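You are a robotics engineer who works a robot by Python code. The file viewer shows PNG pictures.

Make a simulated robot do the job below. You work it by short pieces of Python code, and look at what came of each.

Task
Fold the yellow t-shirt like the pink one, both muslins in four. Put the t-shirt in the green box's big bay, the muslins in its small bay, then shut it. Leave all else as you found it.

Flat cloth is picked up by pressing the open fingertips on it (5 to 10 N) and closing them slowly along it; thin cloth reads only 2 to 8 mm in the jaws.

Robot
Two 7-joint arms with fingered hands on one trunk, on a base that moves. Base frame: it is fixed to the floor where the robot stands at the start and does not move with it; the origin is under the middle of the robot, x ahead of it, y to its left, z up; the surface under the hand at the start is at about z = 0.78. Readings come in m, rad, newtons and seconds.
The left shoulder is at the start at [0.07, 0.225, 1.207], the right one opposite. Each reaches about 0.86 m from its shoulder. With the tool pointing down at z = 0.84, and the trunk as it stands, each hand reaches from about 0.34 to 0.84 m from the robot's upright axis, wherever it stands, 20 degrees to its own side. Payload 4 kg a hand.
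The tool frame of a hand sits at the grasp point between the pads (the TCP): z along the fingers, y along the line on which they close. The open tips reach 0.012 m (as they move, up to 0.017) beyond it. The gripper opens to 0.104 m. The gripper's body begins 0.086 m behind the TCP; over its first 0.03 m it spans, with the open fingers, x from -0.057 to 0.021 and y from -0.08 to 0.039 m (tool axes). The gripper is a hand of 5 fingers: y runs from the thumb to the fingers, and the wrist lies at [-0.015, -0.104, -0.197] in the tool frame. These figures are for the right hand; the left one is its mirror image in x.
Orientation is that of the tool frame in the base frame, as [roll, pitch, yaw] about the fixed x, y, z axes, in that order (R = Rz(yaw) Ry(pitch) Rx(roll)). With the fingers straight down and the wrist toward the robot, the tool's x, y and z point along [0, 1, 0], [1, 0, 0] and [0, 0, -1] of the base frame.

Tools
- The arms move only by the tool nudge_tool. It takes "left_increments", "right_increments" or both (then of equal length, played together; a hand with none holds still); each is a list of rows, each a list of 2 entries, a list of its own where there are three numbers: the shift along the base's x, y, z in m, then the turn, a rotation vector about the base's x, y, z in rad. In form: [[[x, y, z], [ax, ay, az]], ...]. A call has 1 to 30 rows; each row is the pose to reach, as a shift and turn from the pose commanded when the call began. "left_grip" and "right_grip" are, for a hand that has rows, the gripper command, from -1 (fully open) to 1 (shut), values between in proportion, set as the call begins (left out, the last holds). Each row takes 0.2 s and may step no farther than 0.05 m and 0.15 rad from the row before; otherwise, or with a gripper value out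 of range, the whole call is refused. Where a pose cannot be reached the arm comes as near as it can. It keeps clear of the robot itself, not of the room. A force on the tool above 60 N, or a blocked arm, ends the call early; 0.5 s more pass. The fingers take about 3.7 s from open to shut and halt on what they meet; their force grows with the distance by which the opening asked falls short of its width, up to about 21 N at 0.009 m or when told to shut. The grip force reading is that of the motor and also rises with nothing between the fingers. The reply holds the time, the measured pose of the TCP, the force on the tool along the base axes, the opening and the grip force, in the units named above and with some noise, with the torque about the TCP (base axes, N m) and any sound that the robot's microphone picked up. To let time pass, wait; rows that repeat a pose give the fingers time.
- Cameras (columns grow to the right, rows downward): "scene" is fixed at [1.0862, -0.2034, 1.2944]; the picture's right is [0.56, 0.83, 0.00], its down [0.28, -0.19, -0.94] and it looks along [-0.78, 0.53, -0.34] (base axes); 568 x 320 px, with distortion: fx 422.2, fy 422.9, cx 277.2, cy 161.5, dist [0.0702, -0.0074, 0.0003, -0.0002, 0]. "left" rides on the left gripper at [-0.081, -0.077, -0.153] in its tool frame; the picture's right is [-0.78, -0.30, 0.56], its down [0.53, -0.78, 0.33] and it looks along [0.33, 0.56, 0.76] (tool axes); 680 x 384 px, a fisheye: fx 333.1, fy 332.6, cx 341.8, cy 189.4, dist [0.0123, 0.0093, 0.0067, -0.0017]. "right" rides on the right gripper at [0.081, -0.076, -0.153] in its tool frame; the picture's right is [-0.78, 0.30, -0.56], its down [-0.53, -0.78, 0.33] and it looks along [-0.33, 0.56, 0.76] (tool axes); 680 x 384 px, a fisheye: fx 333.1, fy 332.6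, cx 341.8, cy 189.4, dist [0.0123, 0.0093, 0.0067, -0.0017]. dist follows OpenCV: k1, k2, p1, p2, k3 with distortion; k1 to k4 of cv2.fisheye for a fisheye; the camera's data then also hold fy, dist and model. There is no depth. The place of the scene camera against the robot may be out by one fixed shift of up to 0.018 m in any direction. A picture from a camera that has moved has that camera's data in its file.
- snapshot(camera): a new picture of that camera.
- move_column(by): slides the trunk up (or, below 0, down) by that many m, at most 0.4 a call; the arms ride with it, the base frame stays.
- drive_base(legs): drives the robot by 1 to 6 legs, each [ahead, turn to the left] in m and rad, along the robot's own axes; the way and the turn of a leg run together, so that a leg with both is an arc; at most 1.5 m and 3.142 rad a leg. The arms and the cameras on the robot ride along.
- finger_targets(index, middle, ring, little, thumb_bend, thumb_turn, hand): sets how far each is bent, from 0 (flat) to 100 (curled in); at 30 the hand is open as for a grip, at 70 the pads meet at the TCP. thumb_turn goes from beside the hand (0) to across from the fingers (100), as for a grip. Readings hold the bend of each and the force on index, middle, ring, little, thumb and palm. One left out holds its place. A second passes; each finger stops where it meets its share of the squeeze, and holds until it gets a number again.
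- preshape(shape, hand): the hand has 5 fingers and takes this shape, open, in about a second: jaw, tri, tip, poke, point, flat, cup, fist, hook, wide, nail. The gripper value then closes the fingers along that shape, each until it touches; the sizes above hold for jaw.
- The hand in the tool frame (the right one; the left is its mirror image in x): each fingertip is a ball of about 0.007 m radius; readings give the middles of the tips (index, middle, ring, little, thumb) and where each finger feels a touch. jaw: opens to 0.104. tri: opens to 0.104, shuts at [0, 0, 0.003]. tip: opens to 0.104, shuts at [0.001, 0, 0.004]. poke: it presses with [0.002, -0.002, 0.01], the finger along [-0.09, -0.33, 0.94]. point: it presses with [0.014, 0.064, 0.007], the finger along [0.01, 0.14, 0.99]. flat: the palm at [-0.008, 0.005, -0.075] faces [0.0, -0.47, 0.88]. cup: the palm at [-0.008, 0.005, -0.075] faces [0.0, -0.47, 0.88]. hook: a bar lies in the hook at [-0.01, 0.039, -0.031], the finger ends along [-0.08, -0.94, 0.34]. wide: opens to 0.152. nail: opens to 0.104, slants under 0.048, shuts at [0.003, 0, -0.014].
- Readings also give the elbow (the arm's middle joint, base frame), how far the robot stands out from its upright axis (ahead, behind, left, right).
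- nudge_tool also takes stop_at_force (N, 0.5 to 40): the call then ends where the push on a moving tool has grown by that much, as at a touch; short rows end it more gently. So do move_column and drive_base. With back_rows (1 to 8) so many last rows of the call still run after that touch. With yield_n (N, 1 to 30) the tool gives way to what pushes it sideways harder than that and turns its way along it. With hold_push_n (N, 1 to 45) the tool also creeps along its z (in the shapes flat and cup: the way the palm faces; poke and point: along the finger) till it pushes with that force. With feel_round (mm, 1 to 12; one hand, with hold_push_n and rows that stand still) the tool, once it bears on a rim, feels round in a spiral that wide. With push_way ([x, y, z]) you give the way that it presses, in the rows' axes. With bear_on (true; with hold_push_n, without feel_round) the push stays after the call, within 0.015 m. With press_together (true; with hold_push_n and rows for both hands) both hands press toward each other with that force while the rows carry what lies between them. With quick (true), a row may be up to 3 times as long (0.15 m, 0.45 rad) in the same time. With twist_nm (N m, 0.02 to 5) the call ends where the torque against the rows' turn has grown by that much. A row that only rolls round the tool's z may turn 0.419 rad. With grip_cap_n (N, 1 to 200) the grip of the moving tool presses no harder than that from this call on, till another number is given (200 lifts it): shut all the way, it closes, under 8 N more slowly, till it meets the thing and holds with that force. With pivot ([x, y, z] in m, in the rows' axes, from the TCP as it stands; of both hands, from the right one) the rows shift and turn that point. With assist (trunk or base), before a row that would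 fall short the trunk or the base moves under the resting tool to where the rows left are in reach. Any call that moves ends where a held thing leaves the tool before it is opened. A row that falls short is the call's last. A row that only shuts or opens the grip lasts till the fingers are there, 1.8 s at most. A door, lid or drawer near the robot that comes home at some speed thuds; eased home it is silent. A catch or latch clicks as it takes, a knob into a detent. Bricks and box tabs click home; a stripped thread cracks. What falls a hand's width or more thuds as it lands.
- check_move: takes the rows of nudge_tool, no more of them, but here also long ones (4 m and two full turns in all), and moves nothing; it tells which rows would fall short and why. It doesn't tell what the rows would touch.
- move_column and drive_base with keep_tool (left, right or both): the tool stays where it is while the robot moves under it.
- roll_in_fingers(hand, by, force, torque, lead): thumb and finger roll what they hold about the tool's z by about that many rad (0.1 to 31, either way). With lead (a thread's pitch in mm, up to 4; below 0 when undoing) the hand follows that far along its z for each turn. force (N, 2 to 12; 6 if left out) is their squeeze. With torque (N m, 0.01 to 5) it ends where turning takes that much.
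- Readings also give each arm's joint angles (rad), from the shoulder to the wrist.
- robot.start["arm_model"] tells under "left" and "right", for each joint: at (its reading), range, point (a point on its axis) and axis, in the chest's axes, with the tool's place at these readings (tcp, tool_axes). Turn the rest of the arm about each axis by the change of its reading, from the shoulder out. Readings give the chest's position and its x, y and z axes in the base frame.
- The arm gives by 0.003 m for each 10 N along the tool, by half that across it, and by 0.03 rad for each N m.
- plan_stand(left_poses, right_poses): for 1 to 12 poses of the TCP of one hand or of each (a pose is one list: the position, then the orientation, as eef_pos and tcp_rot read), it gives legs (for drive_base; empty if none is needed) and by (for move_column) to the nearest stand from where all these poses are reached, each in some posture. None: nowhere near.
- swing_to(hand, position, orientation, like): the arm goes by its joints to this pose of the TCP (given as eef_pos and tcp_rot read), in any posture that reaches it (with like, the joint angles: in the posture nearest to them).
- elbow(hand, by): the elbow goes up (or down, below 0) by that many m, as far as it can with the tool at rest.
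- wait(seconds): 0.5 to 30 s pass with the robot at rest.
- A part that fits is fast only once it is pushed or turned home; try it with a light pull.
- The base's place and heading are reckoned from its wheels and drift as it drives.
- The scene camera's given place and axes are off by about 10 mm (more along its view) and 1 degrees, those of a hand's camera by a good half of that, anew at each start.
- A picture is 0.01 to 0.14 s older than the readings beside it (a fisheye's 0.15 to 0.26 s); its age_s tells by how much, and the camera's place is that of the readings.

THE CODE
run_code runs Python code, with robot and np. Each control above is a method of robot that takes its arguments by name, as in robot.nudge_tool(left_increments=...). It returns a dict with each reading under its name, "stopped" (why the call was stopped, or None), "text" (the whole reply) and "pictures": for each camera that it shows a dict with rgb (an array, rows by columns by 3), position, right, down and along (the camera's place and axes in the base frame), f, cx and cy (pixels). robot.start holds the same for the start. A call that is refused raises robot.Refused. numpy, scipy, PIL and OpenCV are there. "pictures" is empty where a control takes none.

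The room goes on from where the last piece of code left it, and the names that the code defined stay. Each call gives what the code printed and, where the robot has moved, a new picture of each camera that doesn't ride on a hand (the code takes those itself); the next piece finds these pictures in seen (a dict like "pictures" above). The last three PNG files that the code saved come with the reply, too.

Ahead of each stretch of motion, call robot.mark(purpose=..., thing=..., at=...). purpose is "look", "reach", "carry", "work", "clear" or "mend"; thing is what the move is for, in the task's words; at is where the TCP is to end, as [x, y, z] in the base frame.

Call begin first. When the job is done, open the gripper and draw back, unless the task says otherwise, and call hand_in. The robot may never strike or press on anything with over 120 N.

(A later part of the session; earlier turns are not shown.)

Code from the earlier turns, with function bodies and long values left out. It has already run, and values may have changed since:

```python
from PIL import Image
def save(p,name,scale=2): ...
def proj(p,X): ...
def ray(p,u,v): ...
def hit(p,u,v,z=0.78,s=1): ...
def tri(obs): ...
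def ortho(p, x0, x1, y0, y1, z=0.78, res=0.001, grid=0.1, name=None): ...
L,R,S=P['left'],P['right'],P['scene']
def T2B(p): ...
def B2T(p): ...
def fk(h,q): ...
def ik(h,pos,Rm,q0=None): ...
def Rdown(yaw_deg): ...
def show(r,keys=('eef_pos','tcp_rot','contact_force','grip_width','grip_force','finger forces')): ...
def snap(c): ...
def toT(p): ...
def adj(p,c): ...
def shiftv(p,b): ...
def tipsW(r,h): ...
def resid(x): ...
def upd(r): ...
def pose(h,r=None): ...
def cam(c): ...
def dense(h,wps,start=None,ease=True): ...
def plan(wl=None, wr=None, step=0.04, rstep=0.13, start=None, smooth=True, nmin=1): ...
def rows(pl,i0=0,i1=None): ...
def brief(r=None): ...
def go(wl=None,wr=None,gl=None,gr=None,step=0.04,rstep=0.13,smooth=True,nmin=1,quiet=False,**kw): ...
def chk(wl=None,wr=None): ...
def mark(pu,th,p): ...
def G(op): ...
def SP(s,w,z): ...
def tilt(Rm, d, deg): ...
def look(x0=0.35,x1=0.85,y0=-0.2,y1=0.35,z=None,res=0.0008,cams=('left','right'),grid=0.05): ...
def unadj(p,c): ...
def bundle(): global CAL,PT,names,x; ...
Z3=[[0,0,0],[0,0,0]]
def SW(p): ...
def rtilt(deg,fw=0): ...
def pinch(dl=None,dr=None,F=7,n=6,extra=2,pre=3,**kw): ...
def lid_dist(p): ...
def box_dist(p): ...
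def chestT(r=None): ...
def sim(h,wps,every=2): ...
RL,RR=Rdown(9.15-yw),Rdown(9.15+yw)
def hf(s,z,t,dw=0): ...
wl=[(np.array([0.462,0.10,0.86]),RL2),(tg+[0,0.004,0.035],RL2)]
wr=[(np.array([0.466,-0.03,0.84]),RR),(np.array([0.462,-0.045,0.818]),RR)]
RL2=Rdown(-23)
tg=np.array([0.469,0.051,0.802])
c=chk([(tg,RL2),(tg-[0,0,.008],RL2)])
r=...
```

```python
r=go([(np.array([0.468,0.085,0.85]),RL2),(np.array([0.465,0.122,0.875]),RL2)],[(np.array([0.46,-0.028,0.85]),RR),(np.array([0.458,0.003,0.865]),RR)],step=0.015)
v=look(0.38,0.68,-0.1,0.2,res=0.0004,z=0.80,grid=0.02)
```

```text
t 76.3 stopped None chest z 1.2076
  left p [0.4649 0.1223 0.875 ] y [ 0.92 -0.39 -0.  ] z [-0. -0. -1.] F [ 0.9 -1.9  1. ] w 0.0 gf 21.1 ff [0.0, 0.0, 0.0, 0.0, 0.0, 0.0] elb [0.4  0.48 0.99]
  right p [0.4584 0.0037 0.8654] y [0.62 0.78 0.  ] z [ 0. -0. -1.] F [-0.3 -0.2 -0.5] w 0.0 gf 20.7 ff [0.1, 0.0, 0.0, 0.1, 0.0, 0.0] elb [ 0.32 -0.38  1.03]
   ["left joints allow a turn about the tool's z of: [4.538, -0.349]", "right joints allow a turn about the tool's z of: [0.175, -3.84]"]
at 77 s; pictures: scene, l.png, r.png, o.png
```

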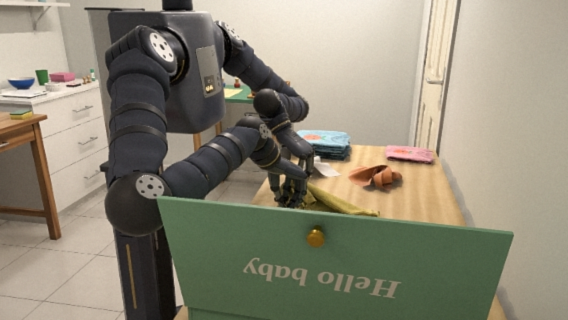

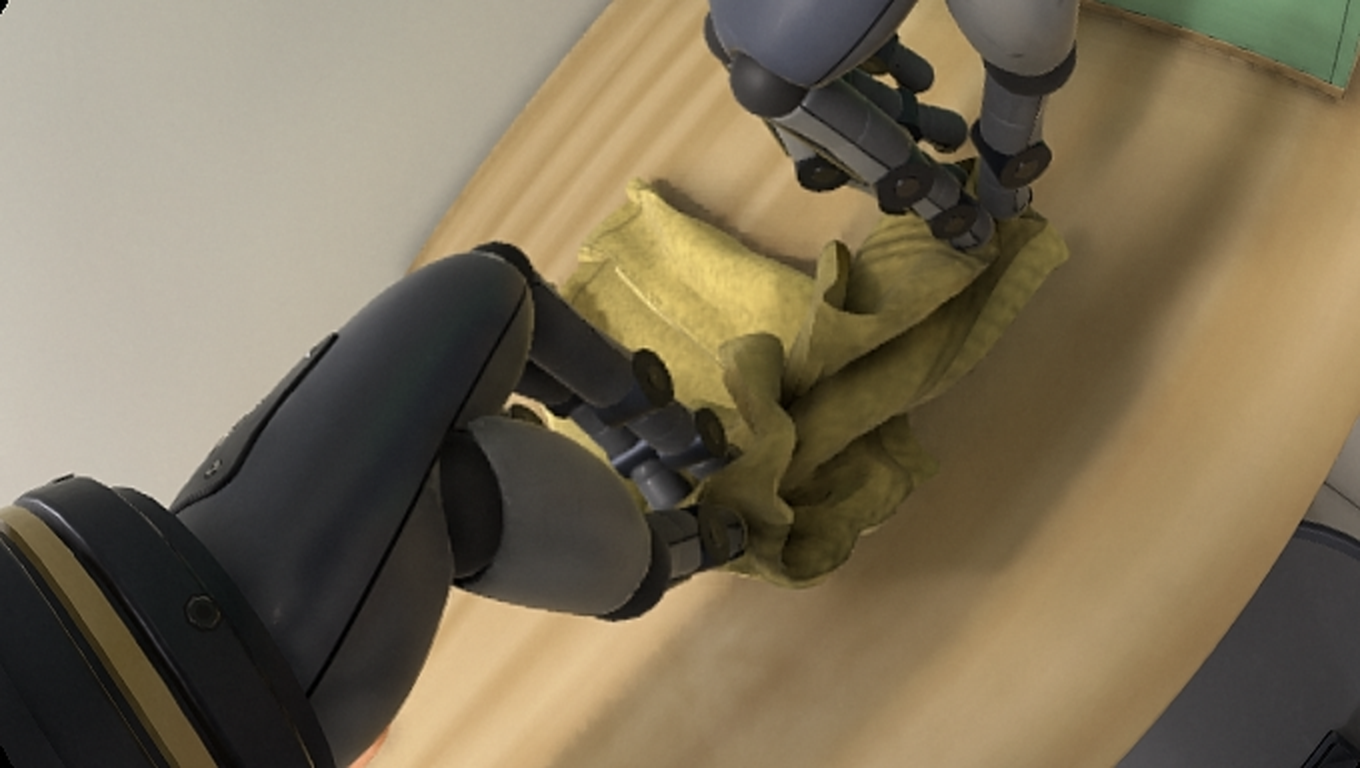

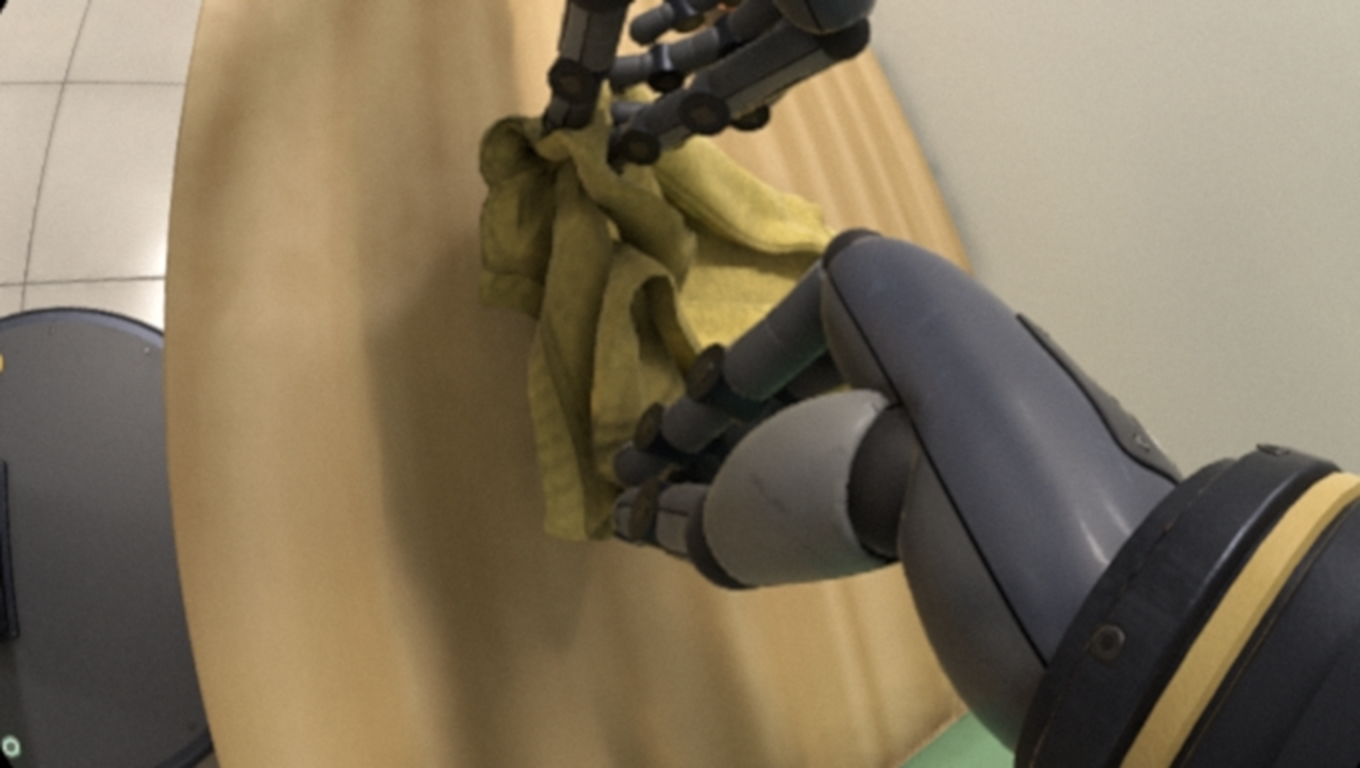

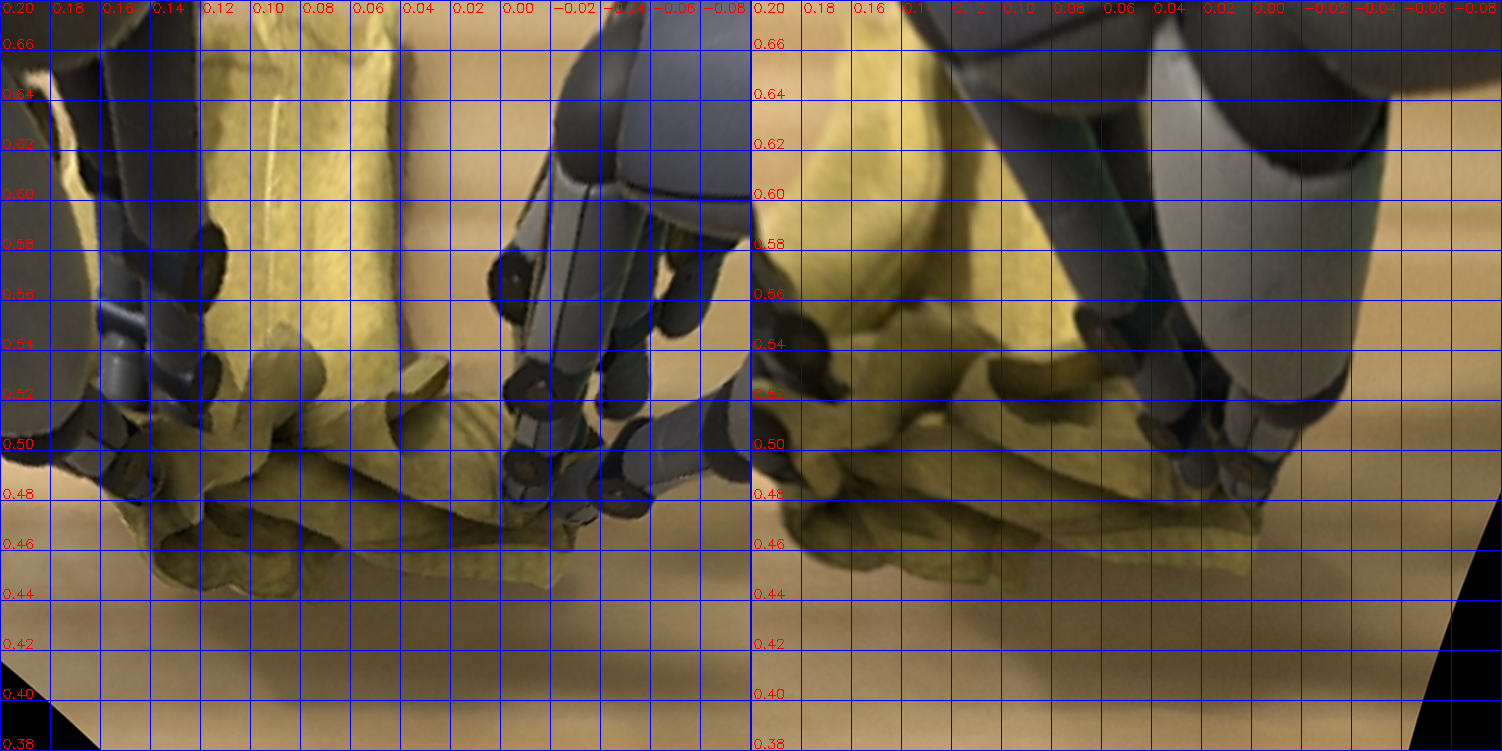

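```python
r=go([(np.array([0.465,0.128,0.83]),RL2),(np.array([0.478,0.132,0.801]),RL2)],[(np.array([0.445,0.012,0.83]),RR),(np.array([0.445,0.018,0.801]),RR)],step=0.015,quiet=True)
pl_,pr_=pose('left')[0],pose('right')[0]
yl,yr=RL2[:,1],RR[:,1]
r=go([(pl_-yl*0.012,None)],[(pr_-yr*0.006,None)],gl=G(0.04),gr=G(0.028),nmin=7,quiet=True)
r=go([(np.array([0.468,0.138,0.84]),RL2),(np.array([0.50,0.17,0.90]),Rdown(-45))],[(np.array([0.445,0.014,0.84]),RR),(np.array([0.50,0.01,0.90]),Rdown(60))],step=0.03)
v=look()
```

```text
t 81.8 stopped None chest z 1.2063
  left p [0.4998 0.1703 0.9006] y [ 0.71 -0.71 -0.  ] z [ 0.  0. -1.] F [ 0.3 -3.5  0.7] w 0.0397 gf 0.0 ff [0.0, 0.0, 0.1, 0.0, 0.0, 0.0] elb [0.39 0.56 1.07]
  right p [0.4998 0.0097 0.9007] y [0.5  0.87 0.  ] z [-0.  0. -1.] F [-0.1 -0.4  0. ] w 0.0288 gf 0.1 ff [0.0, 0.1, 0.1, 0.0, 0.1, 0.0] elb [ 0.36 -0.38  1.05]
   ["left joints allow a turn about the tool's z of: [4.014, -0.873]", "right joints allow a turn about the tool's z of: [1.222, -3.665]", 'the right forearm leant on something, up to 4 N']
at 82 s; pictures: scene, l.png, r.png, o.png
```

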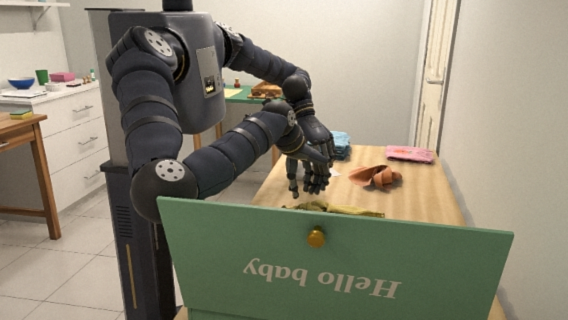

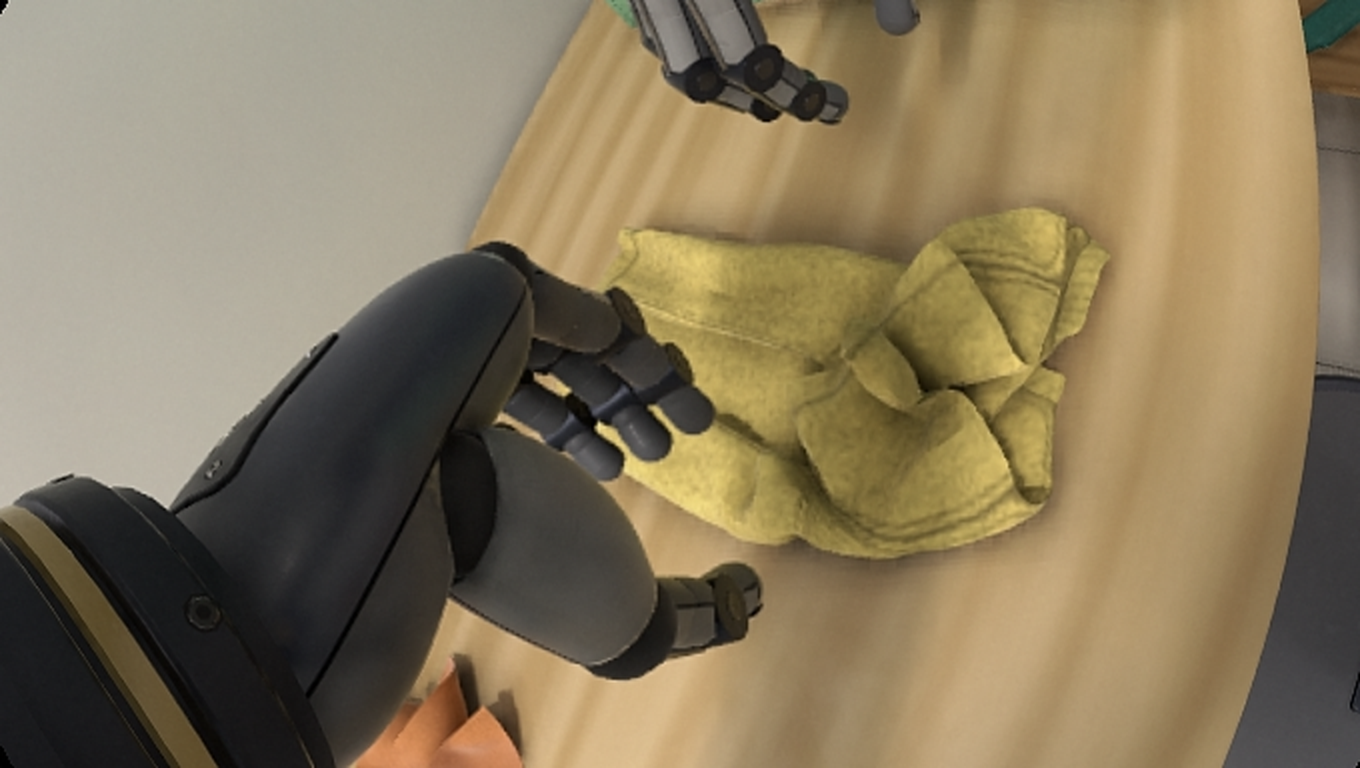

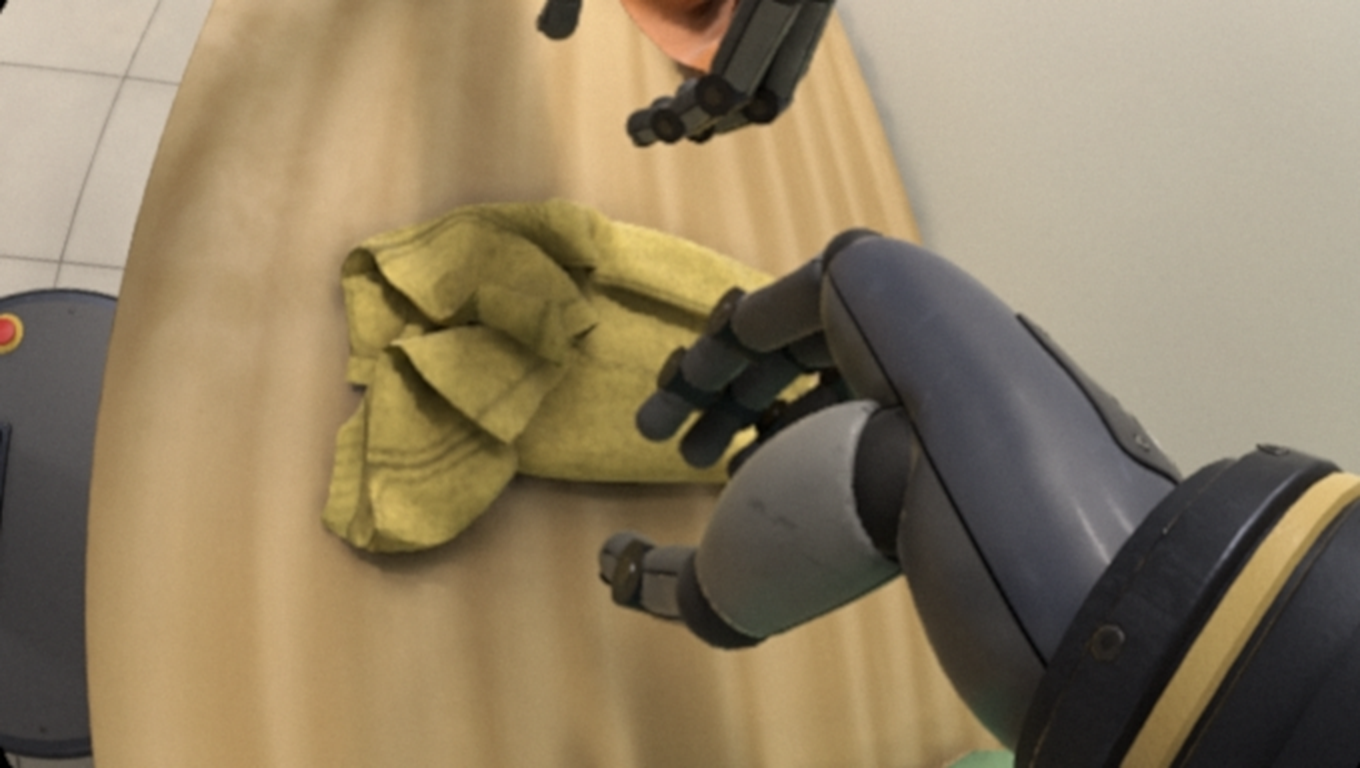

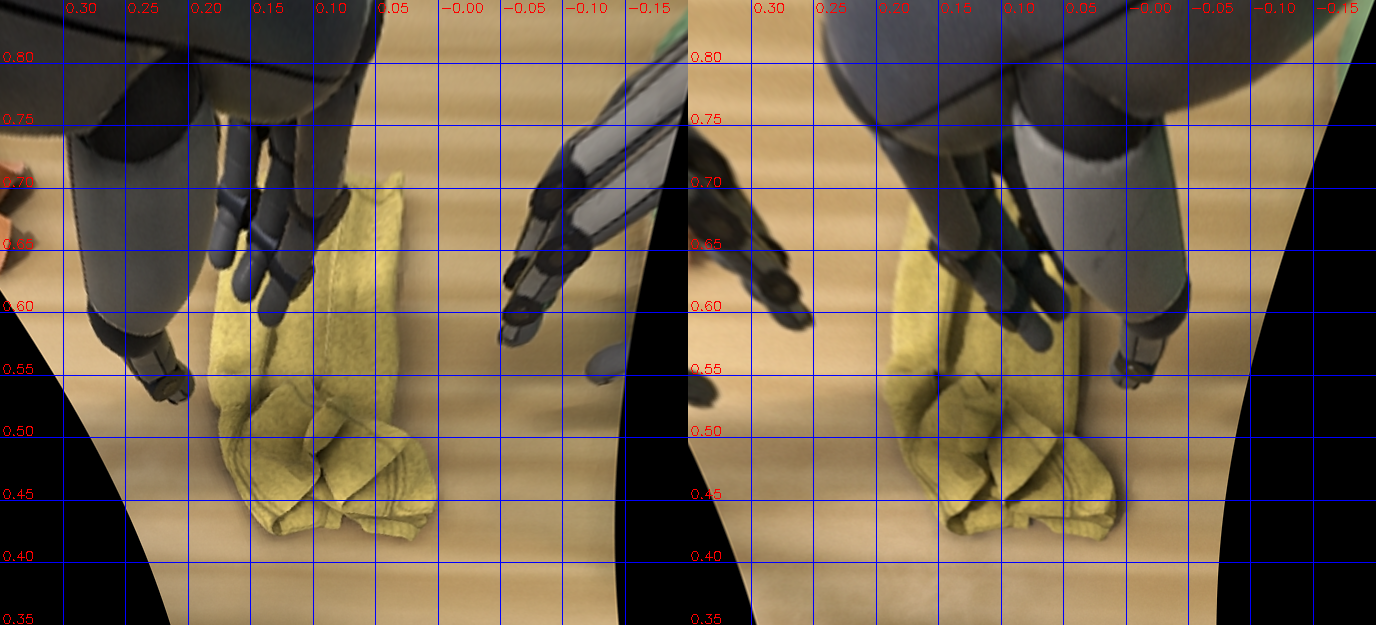

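```python
Sn=seen['scene']
def crop(p,box,s): return np.array(Image.fromarray(p['rgb']).crop(box).resize(((box[2]-box[0])*s,(box[3]-box[1])*s),Image.LANCZOS))
Image.fromarray(np.vstack([np.hstack([crop(q,(140,185,240,320),4),crop(q,(440,185,540,320),4)]) for q in (S,Sn)])).save('a.png')
Image.fromarray(np.hstack([crop(v['left'],(380,90,570,290),4),crop(v['right'],(150,90,340,290),4)])).save('c.png')
Image.fromarray(np.hstack([ortho(v[c],0.39,0.62,-0.03,0.22,z=0.79,res=0.00035,grid=0) for c in ('left','right')])).save('o.png')
```

```text
at 82 s; pictures: a.png, c.png, o.png
```

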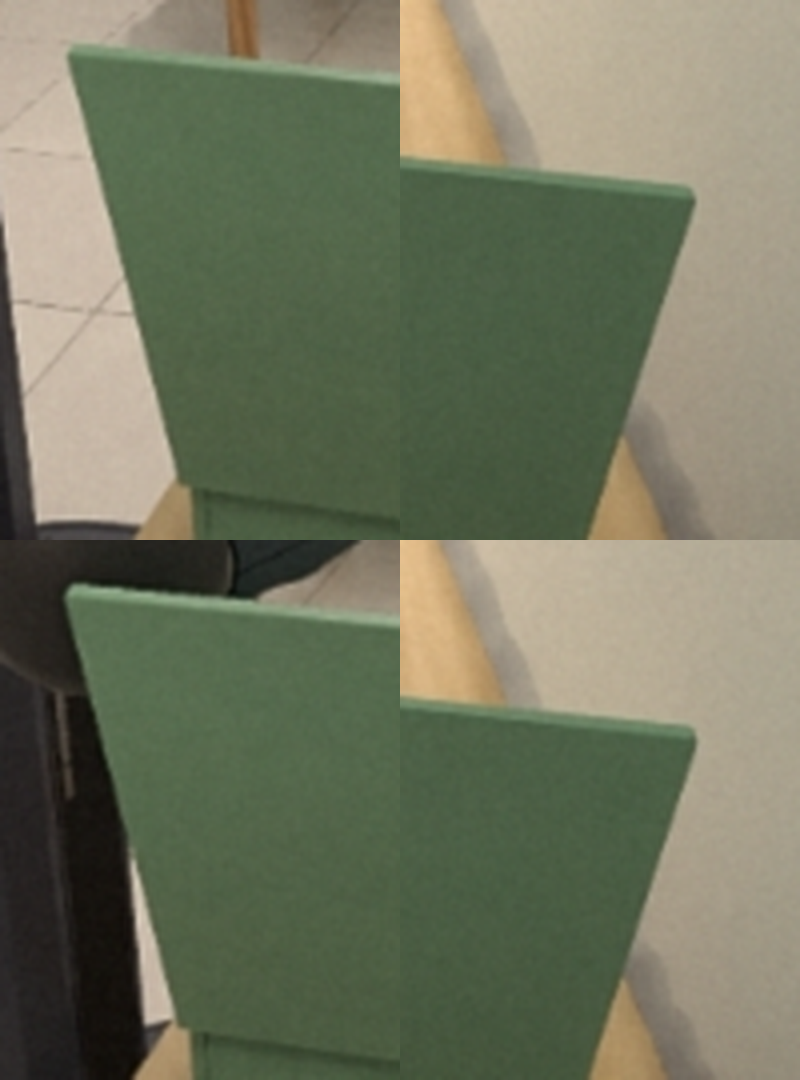

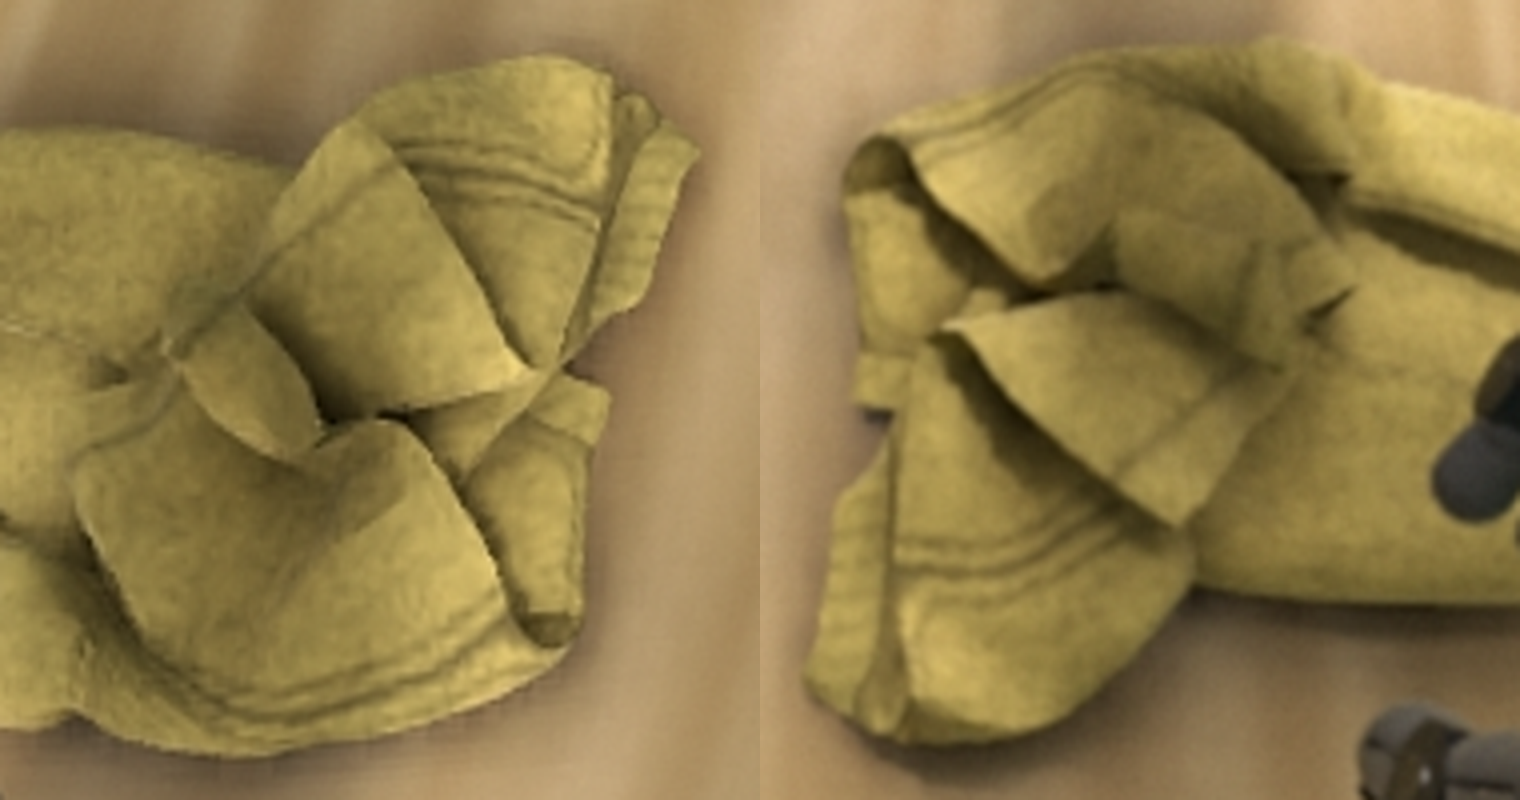

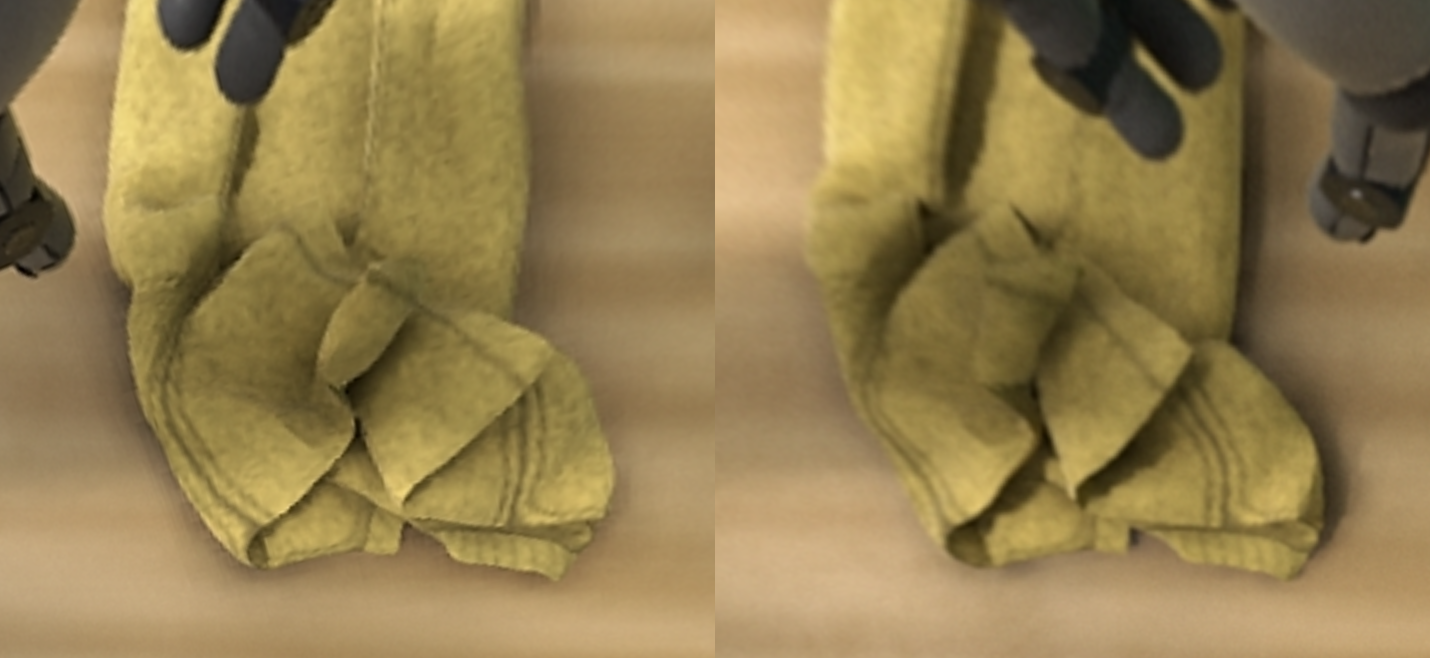

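```python
print('neckL',tri([(v['left'],1064,375,2),(v['right'],348,383,2)]),'neckR',tri([(v['left'],1109,256,2),(v['right'],322,520,2)]))
RRh=Rdown(30)
sim('right',[(np.array([0.56,0.08,0.89]),Rdown(45)),(np.array([0.675,0.10,0.83]),RRh)],every=1)
r=upd(robot.preshape(shape='tip',hand='left')); print(r['left_fingertips'],r['left_grip_width'],r['left_bend'])
```

```text
neckL (array([0.4284, 0.0782, 0.7817]), [0.000185849255255177, 0.00018584925525508806]) neckR (array([0.4181, 0.0206, 0.781 ]), [6.226502028722016e-05, 6.226502028738312e-05])
0 tcp [0.5   0.01  0.901] elb [ 0.36 -0.38  1.05] wr [ 0.46 -0.09  1.1 ] lid 0.072 box 0.193 err 0.000
1 tcp [0.522 0.046 0.899] elb [ 0.39 -0.34  1.03] wr [ 0.47 -0.05  1.1 ] lid 0.096 box 0.167 err 0.000
2 tcp [0.547 0.073 0.893] elb [ 0.41 -0.3   1.01] wr [ 0.49 -0.02  1.09] lid 0.123 box 0.152 err 0.000
3 tcp [0.574 0.085 0.886] elb [ 0.42 -0.28  1.01] wr [0.51 0.   1.08] lid 0.140 box 0.146 err 0.000
4 tcp [0.605 0.093 0.872] elb [ 0.42 -0.27  1.  ] wr [0.53 0.02 1.07] lid 0.154 box 0.141 err 0.000
5 tcp [0.639 0.098 0.853] elb [ 0.43 -0.25  1.  ] wr [0.56 0.03 1.05] lid 0.169 box 0.137 err 0.000
6 tcp [0.675 0.1   0.83 ] elb [ 0.43 -0.23  1.  ] wr [0.59 0.03 1.03] lid 0.185 box 0.134 err 0.000
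[[-0.0005, 0.0576, 0.0027], [0.0085, -0.0038, -0.0439], [0.0252, -0.0065, -0.0511], [0.0369, -0.0088, -0.0575], [0.0, -0.0583, 0.002]] 0.1018 [31.0, 91.0, 93.0, 93.0, 31.0, 97.0]
at 83 s; pictures: scene
```

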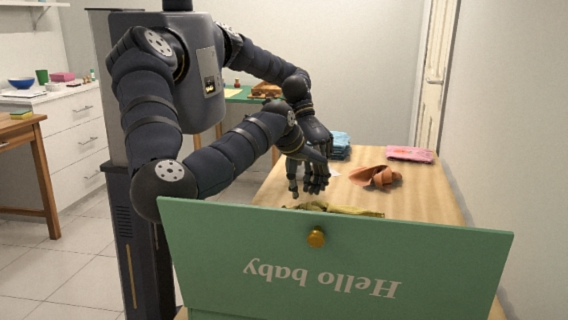

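```python
RRh=Rdown(58); RLn=Rdown(-70)
mark('mend','yellow t-shirt, smooth the strip',[0.436,0.092,0.793])
wl=[(np.array([0.47,0.17,0.89]),Rdown(-55)),(np.array([0.44,0.125,0.865]),RLn),(np.array([0.436,0.094,0.83]),RLn)]
wr=[(np.array([0.56,0.05,0.895]),RRh),(np.array([0.635,0.09,0.87]),RRh),(np.array([0.662,0.10,0.83]),RRh)]
c=chk(wl+[(np.array([0.436,0.094,0.793]),RLn),(np.array([0.43,0.15,0.793]),RLn)],wr+[(np.array([0.662,0.10,0.793]),RRh),(np.array([0.76,0.10,0.793]),RRh)])
if 'every row' in c['text']:
    r=go(wl,wr,gl=G(0.004),gr=G(0.06),step=0.016)
    print(r['left_fingertips'])
    v=look()
```

```text
every row is in reach
left fingertips at the last pose, as now bent (base frame): [[0.264, 0.376, 0.79], [0.214, 0.412, 0.837], [0.219, 0.428, 0.844], [0.223, 0.439, 0.851], [0.162, 0.429, 0.791]]
right fingertips at the last pose, as now bent (base frame): [[0.48, 0.609, 0.789], [0.497, 0.613, 0.789], [0.512, 0.617, 0.793], [0.528, 0.621, 0.805], [0.494, 0.568, 0.79]]
t 86.0 stopped None chest z 1.2075
  left p [0.4361 0.0935 0.8301] y [ 0.34 -0.94 -0.  ] z [ 0.  0. -1.] F [-0.8 -0.   2.2] w 0.0688 gf 0.1 ff [0.0, 0.0, 0.0, 0.0, 0.1, 0.0] elb [0.4  0.51 1.02]
  right p [0.6621 0.0998 0.8296] y [0.53 0.85 0.  ] z [-0.  0. -1.] F [-0.7 -0.9  0. ] w 0.0582 gf 0.1 ff [0.0, 0.1, 0.0, 0.0, 0.0, 0.0] elb [ 0.44 -0.25  1.02]
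   ["left joints allow a turn about the tool's z of: [4.014, -1.745]", "right joints allow a turn about the tool's z of: [1.92, -2.094]"]
[[0.0, 0.0497, 0.0053], [0.0093, -0.0043, -0.047], [0.0246, -0.0065, -0.055], [0.0353, -0.0076, -0.0622], [-0.0002, -0.0257, 0.0033]]
at 87 s; pictures: scene, l.png, r.png, o.png
```

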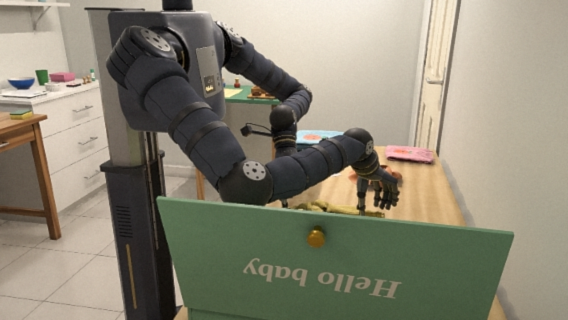

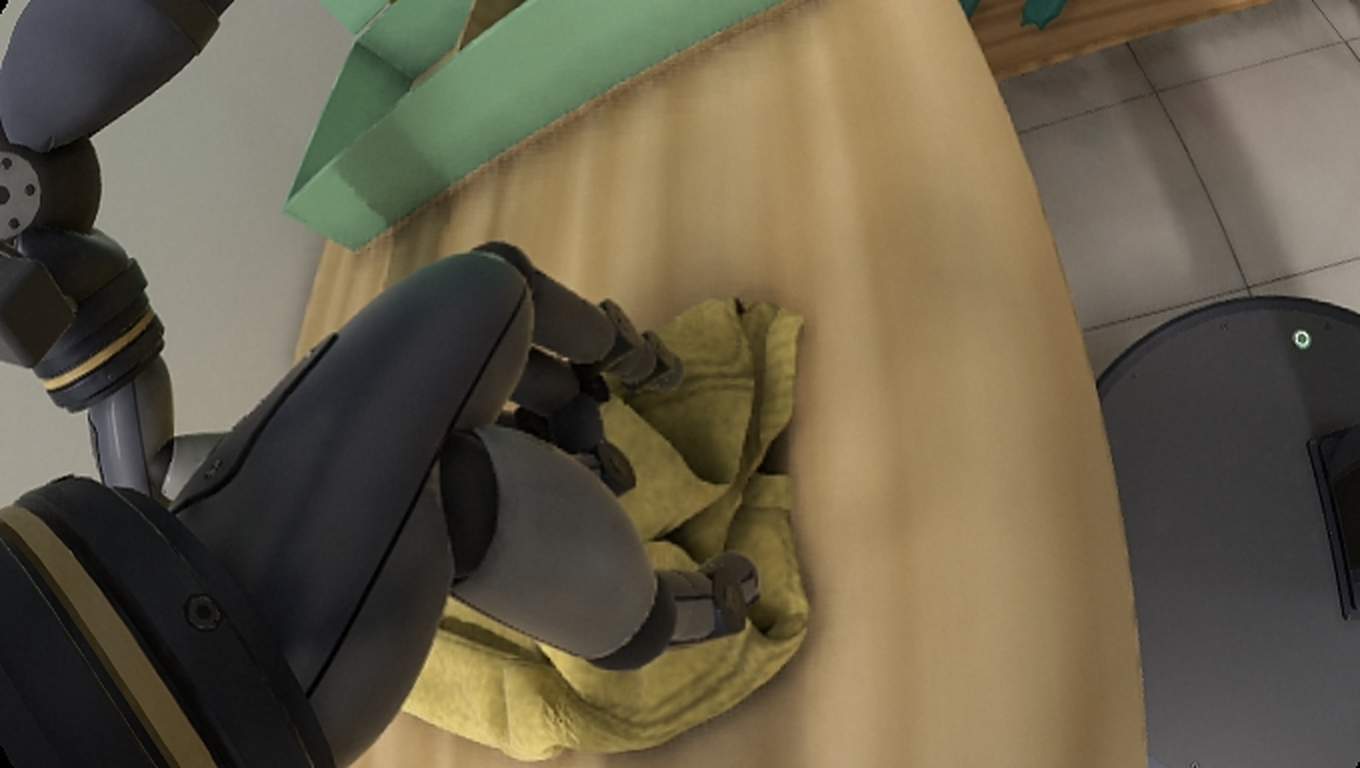

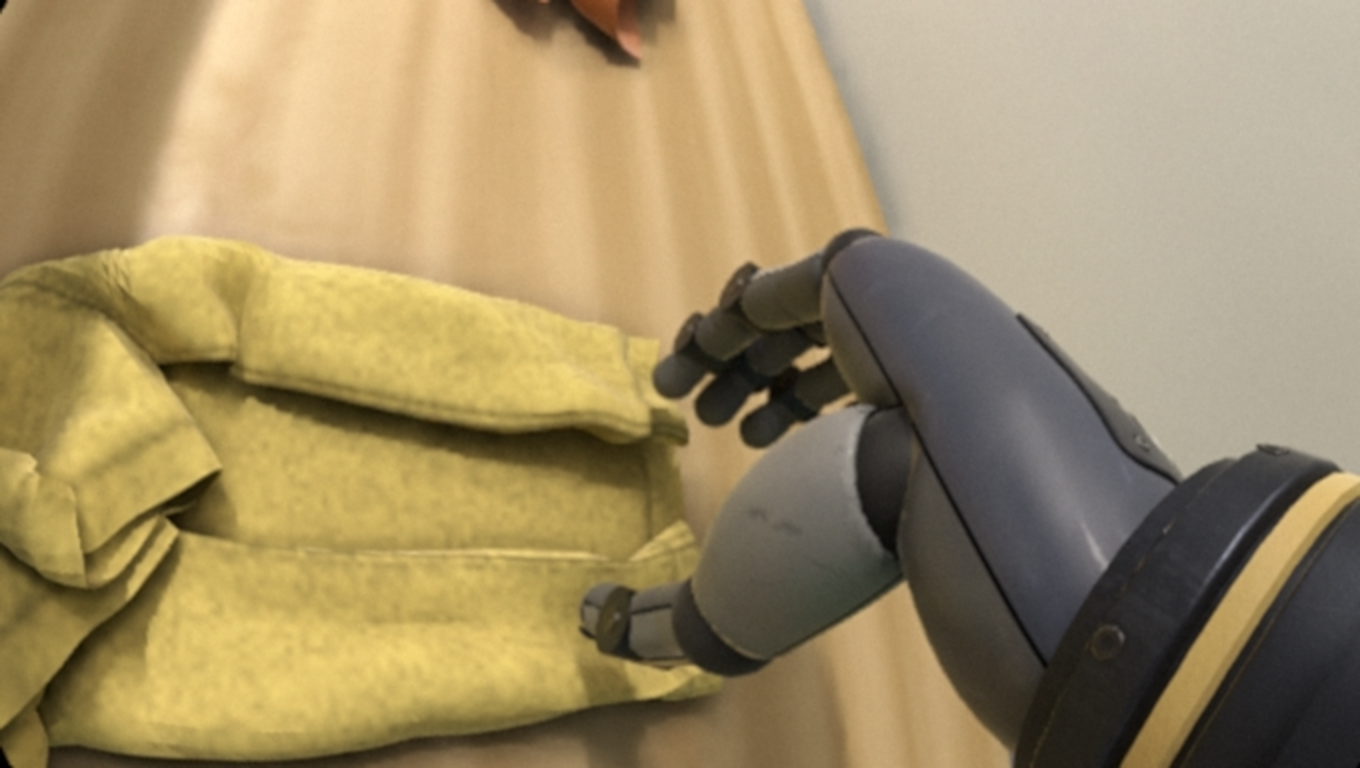

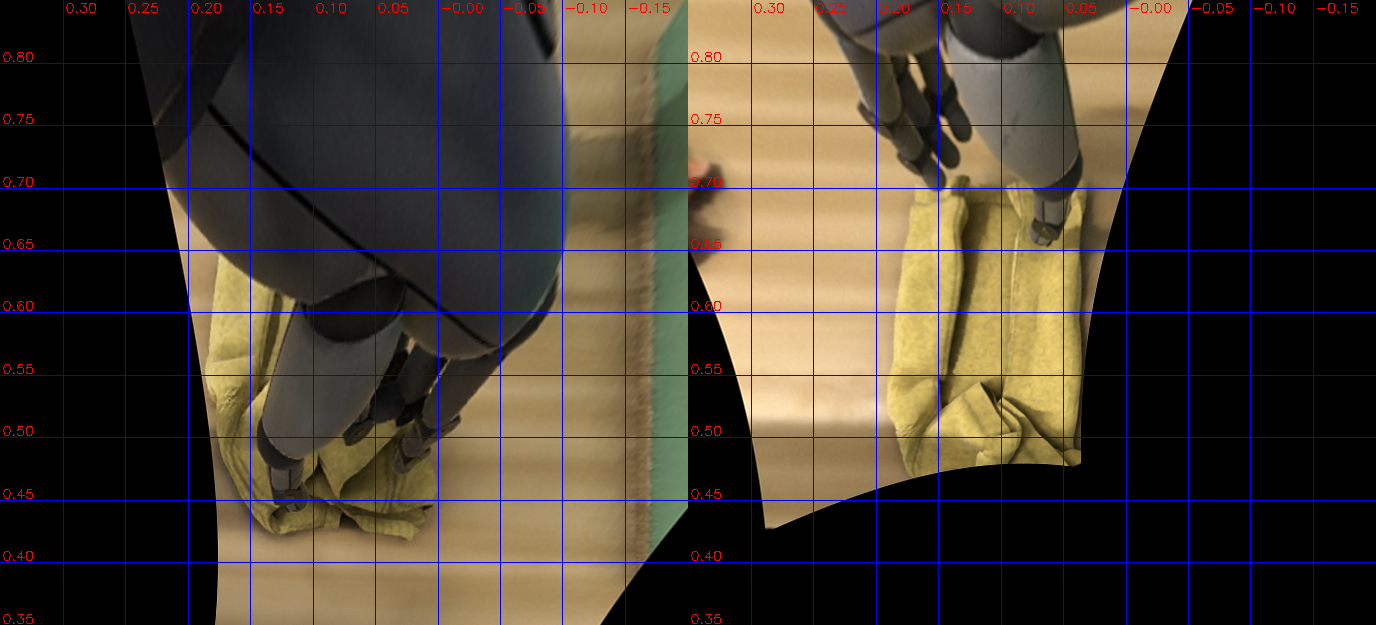

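```python
r=robot.snapshot(camera='left'); print(r['t'],r['left_fingertips'],r['left_grip_width'],r['left_bend'],r['left_grip_force'],r['left_finger forces'])
save(r['pictures']['left'],'l.png',1.5)
```

```text
Traceback (most recent call last):
  File "code39", line 2, in <module>
    r=robot.snapshot(camera='left'); print(r['t'],r['left_fingertips'],r['left_grip_width'],r['left_bend'],r['left_grip_force'],r['left_finger forces'])
                                           ~^^^^^
KeyError: 't'
at 89 s; pictures: none, as the robot has not moved
```

```python
r=go([(np.array([0.436,0.093,0.815]),RLn)],[(np.array([0.662,0.102,0.812]),RRh)],step=0.008)
print(r['left_fingertips'],r['left_bend'])
v=look(cams=('left',))
```

```text
t 90.2 stopped None chest z 1.2075
  left p [0.4361 0.0937 0.8148] y [ 0.34 -0.94 -0.  ] z [ 0.  0. -1.] F [-0.4  0.3  3. ] w 0.0045 gf 0.0 ff [0.1, 0.0, 0.0, 0.0, 0.0, 0.0] elb [0.4  0.51 1.02]
  right p [0.6624 0.102  0.8122] y [ 0.53  0.85 -0.  ] z [ 0. -0. -1.] F [-2.2 -0.4 -0.1] w 0.0582 gf 0.1 ff [0.1, 0.0, 0.0, 0.0, 0.1, 0.0] elb [ 0.44 -0.25  1.01]
   ["left joints allow a turn about the tool's z of: [4.014, -1.92]", "right joints allow a turn about the tool's z of: [2.094, -1.92]"]
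[[-0.0014, 0.0095, 0.0036], [0.0093, -0.0043, -0.047], [0.0246, -0.0065, -0.055], [0.0353, -0.0076, -0.0622], [-0.0006, -0.0109, 0.0032]] [68.0, 93.0, 95.0, 96.0, 68.0, 100.0]
at 90 s; pictures: scene, l.png, o.png
```

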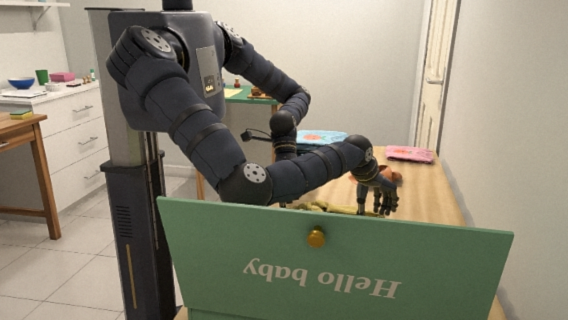

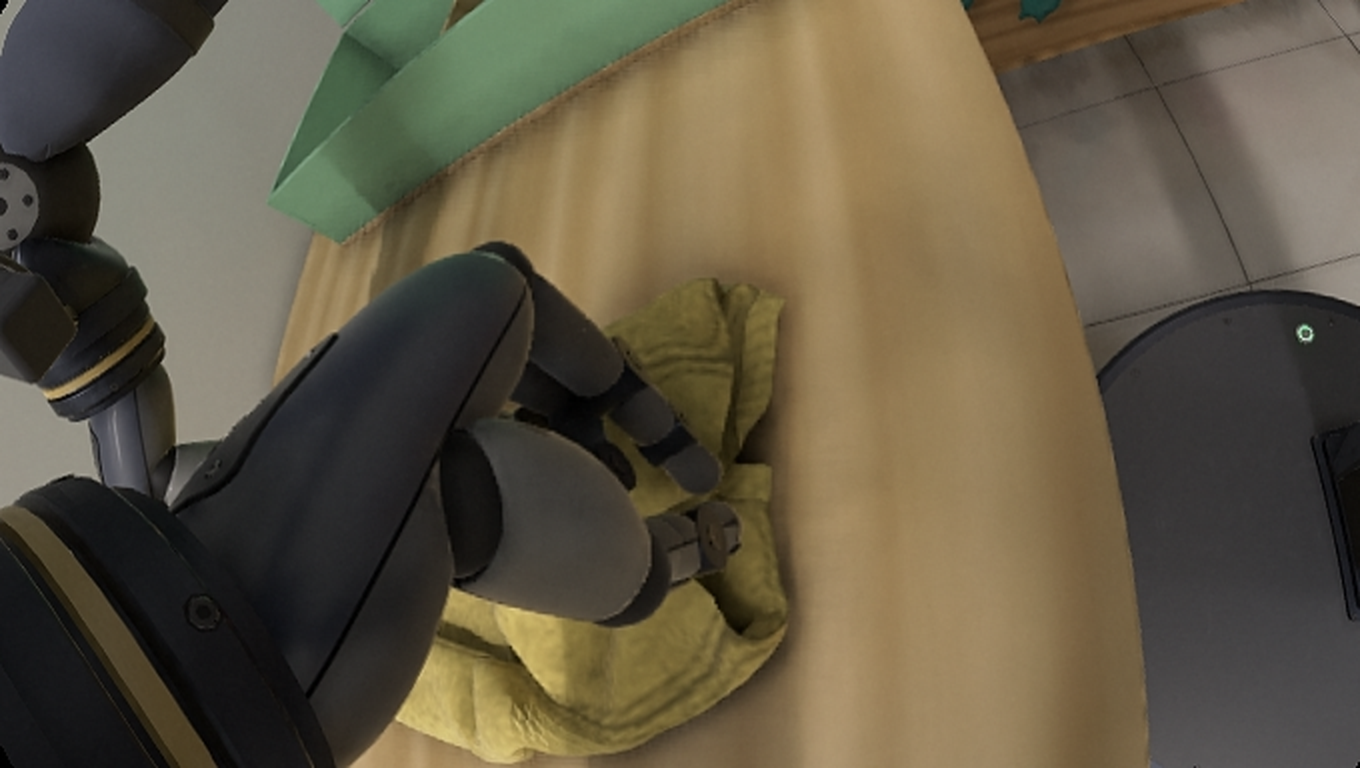

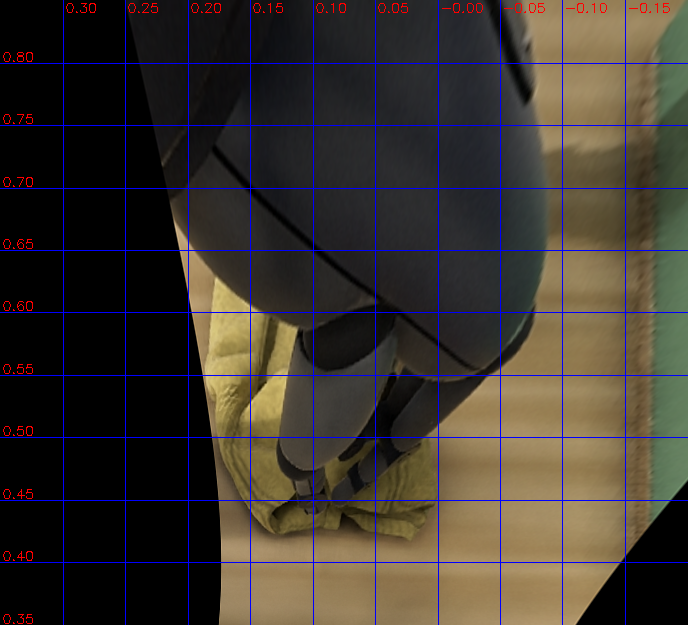

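```python
r=go([(np.array([0.434,0.096,0.796]),RLn)],[(np.array([0.662,0.102,0.798]),RRh)],step=0.008,quiet=True)
r=upd(robot.nudge_tool(left_increments=[Z3]*4,right_increments=[Z3]*4,hold_push_n=5)); brief()
pl_,pr_=pose('left')[0],pose('right')[0]
r=go([(pl_+[0,0.065,0],Rdown(-88))],[(pr_+[0.064,0.002,0],RRh)],step=0.007,hold_push_n=5)
v=look()
```

```text
t 92.4 stopped None chest z 1.2075
  left p [0.4341 0.0958 0.795 ] y [ 0.34 -0.94 -0.  ] z [ 0.  0. -1.] F [-0.2 -0.2  3.7] w 0.0045 gf 0.1 ff [0.0, 0.0, 0.0, 0.0, 0.1, 0.0] elb [0.39 0.51 1.01]
  right p [0.662  0.1022 0.7959] y [ 0.53  0.85 -0.  ] z [ 0. -0. -1.] F [ 0.2 -0.8  3. ] w 0.0589 gf 0.0 ff [0.0, 0.1, 0.1, 0.0, 0.0, 0.1] elb [ 0.44 -0.24  1.  ]
   ["left joints allow a turn about the tool's z of: [4.014, -1.92]", "right joints allow a turn about the tool's z of: [2.094, -1.745]"]
t 95.1 stopped None chest z 1.2075
  left p [0.4339 0.1602 0.7925] y [ 0.03 -1.    0.01] z [-0.   -0.01 -1.  ] F [ 1.  -2.3  5.8] w 0.0038 gf 0.1 ff [0.0, 0.0, 0.0, 0.0, 0.1, 0.0] elb [0.39 0.56 1.08]
  right p [0.7247 0.1045 0.7958] y [0.53 0.85 0.01] z [ 0.    0.01 -1.  ] F [-4.  -1.4  5.2] w 0.0608 gf 0.1 ff [0.1, 0.0, 0.0, 0.0, 0.0, 0.0] elb [ 0.46 -0.21  1.02]
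   ["left joints allow a turn about the tool's z of: [4.189, -2.618]", "right joints allow a turn about the tool's z of: [2.094, -1.047]"]
at 95 s; pictures: scene, l.png, r.png, o.png
```

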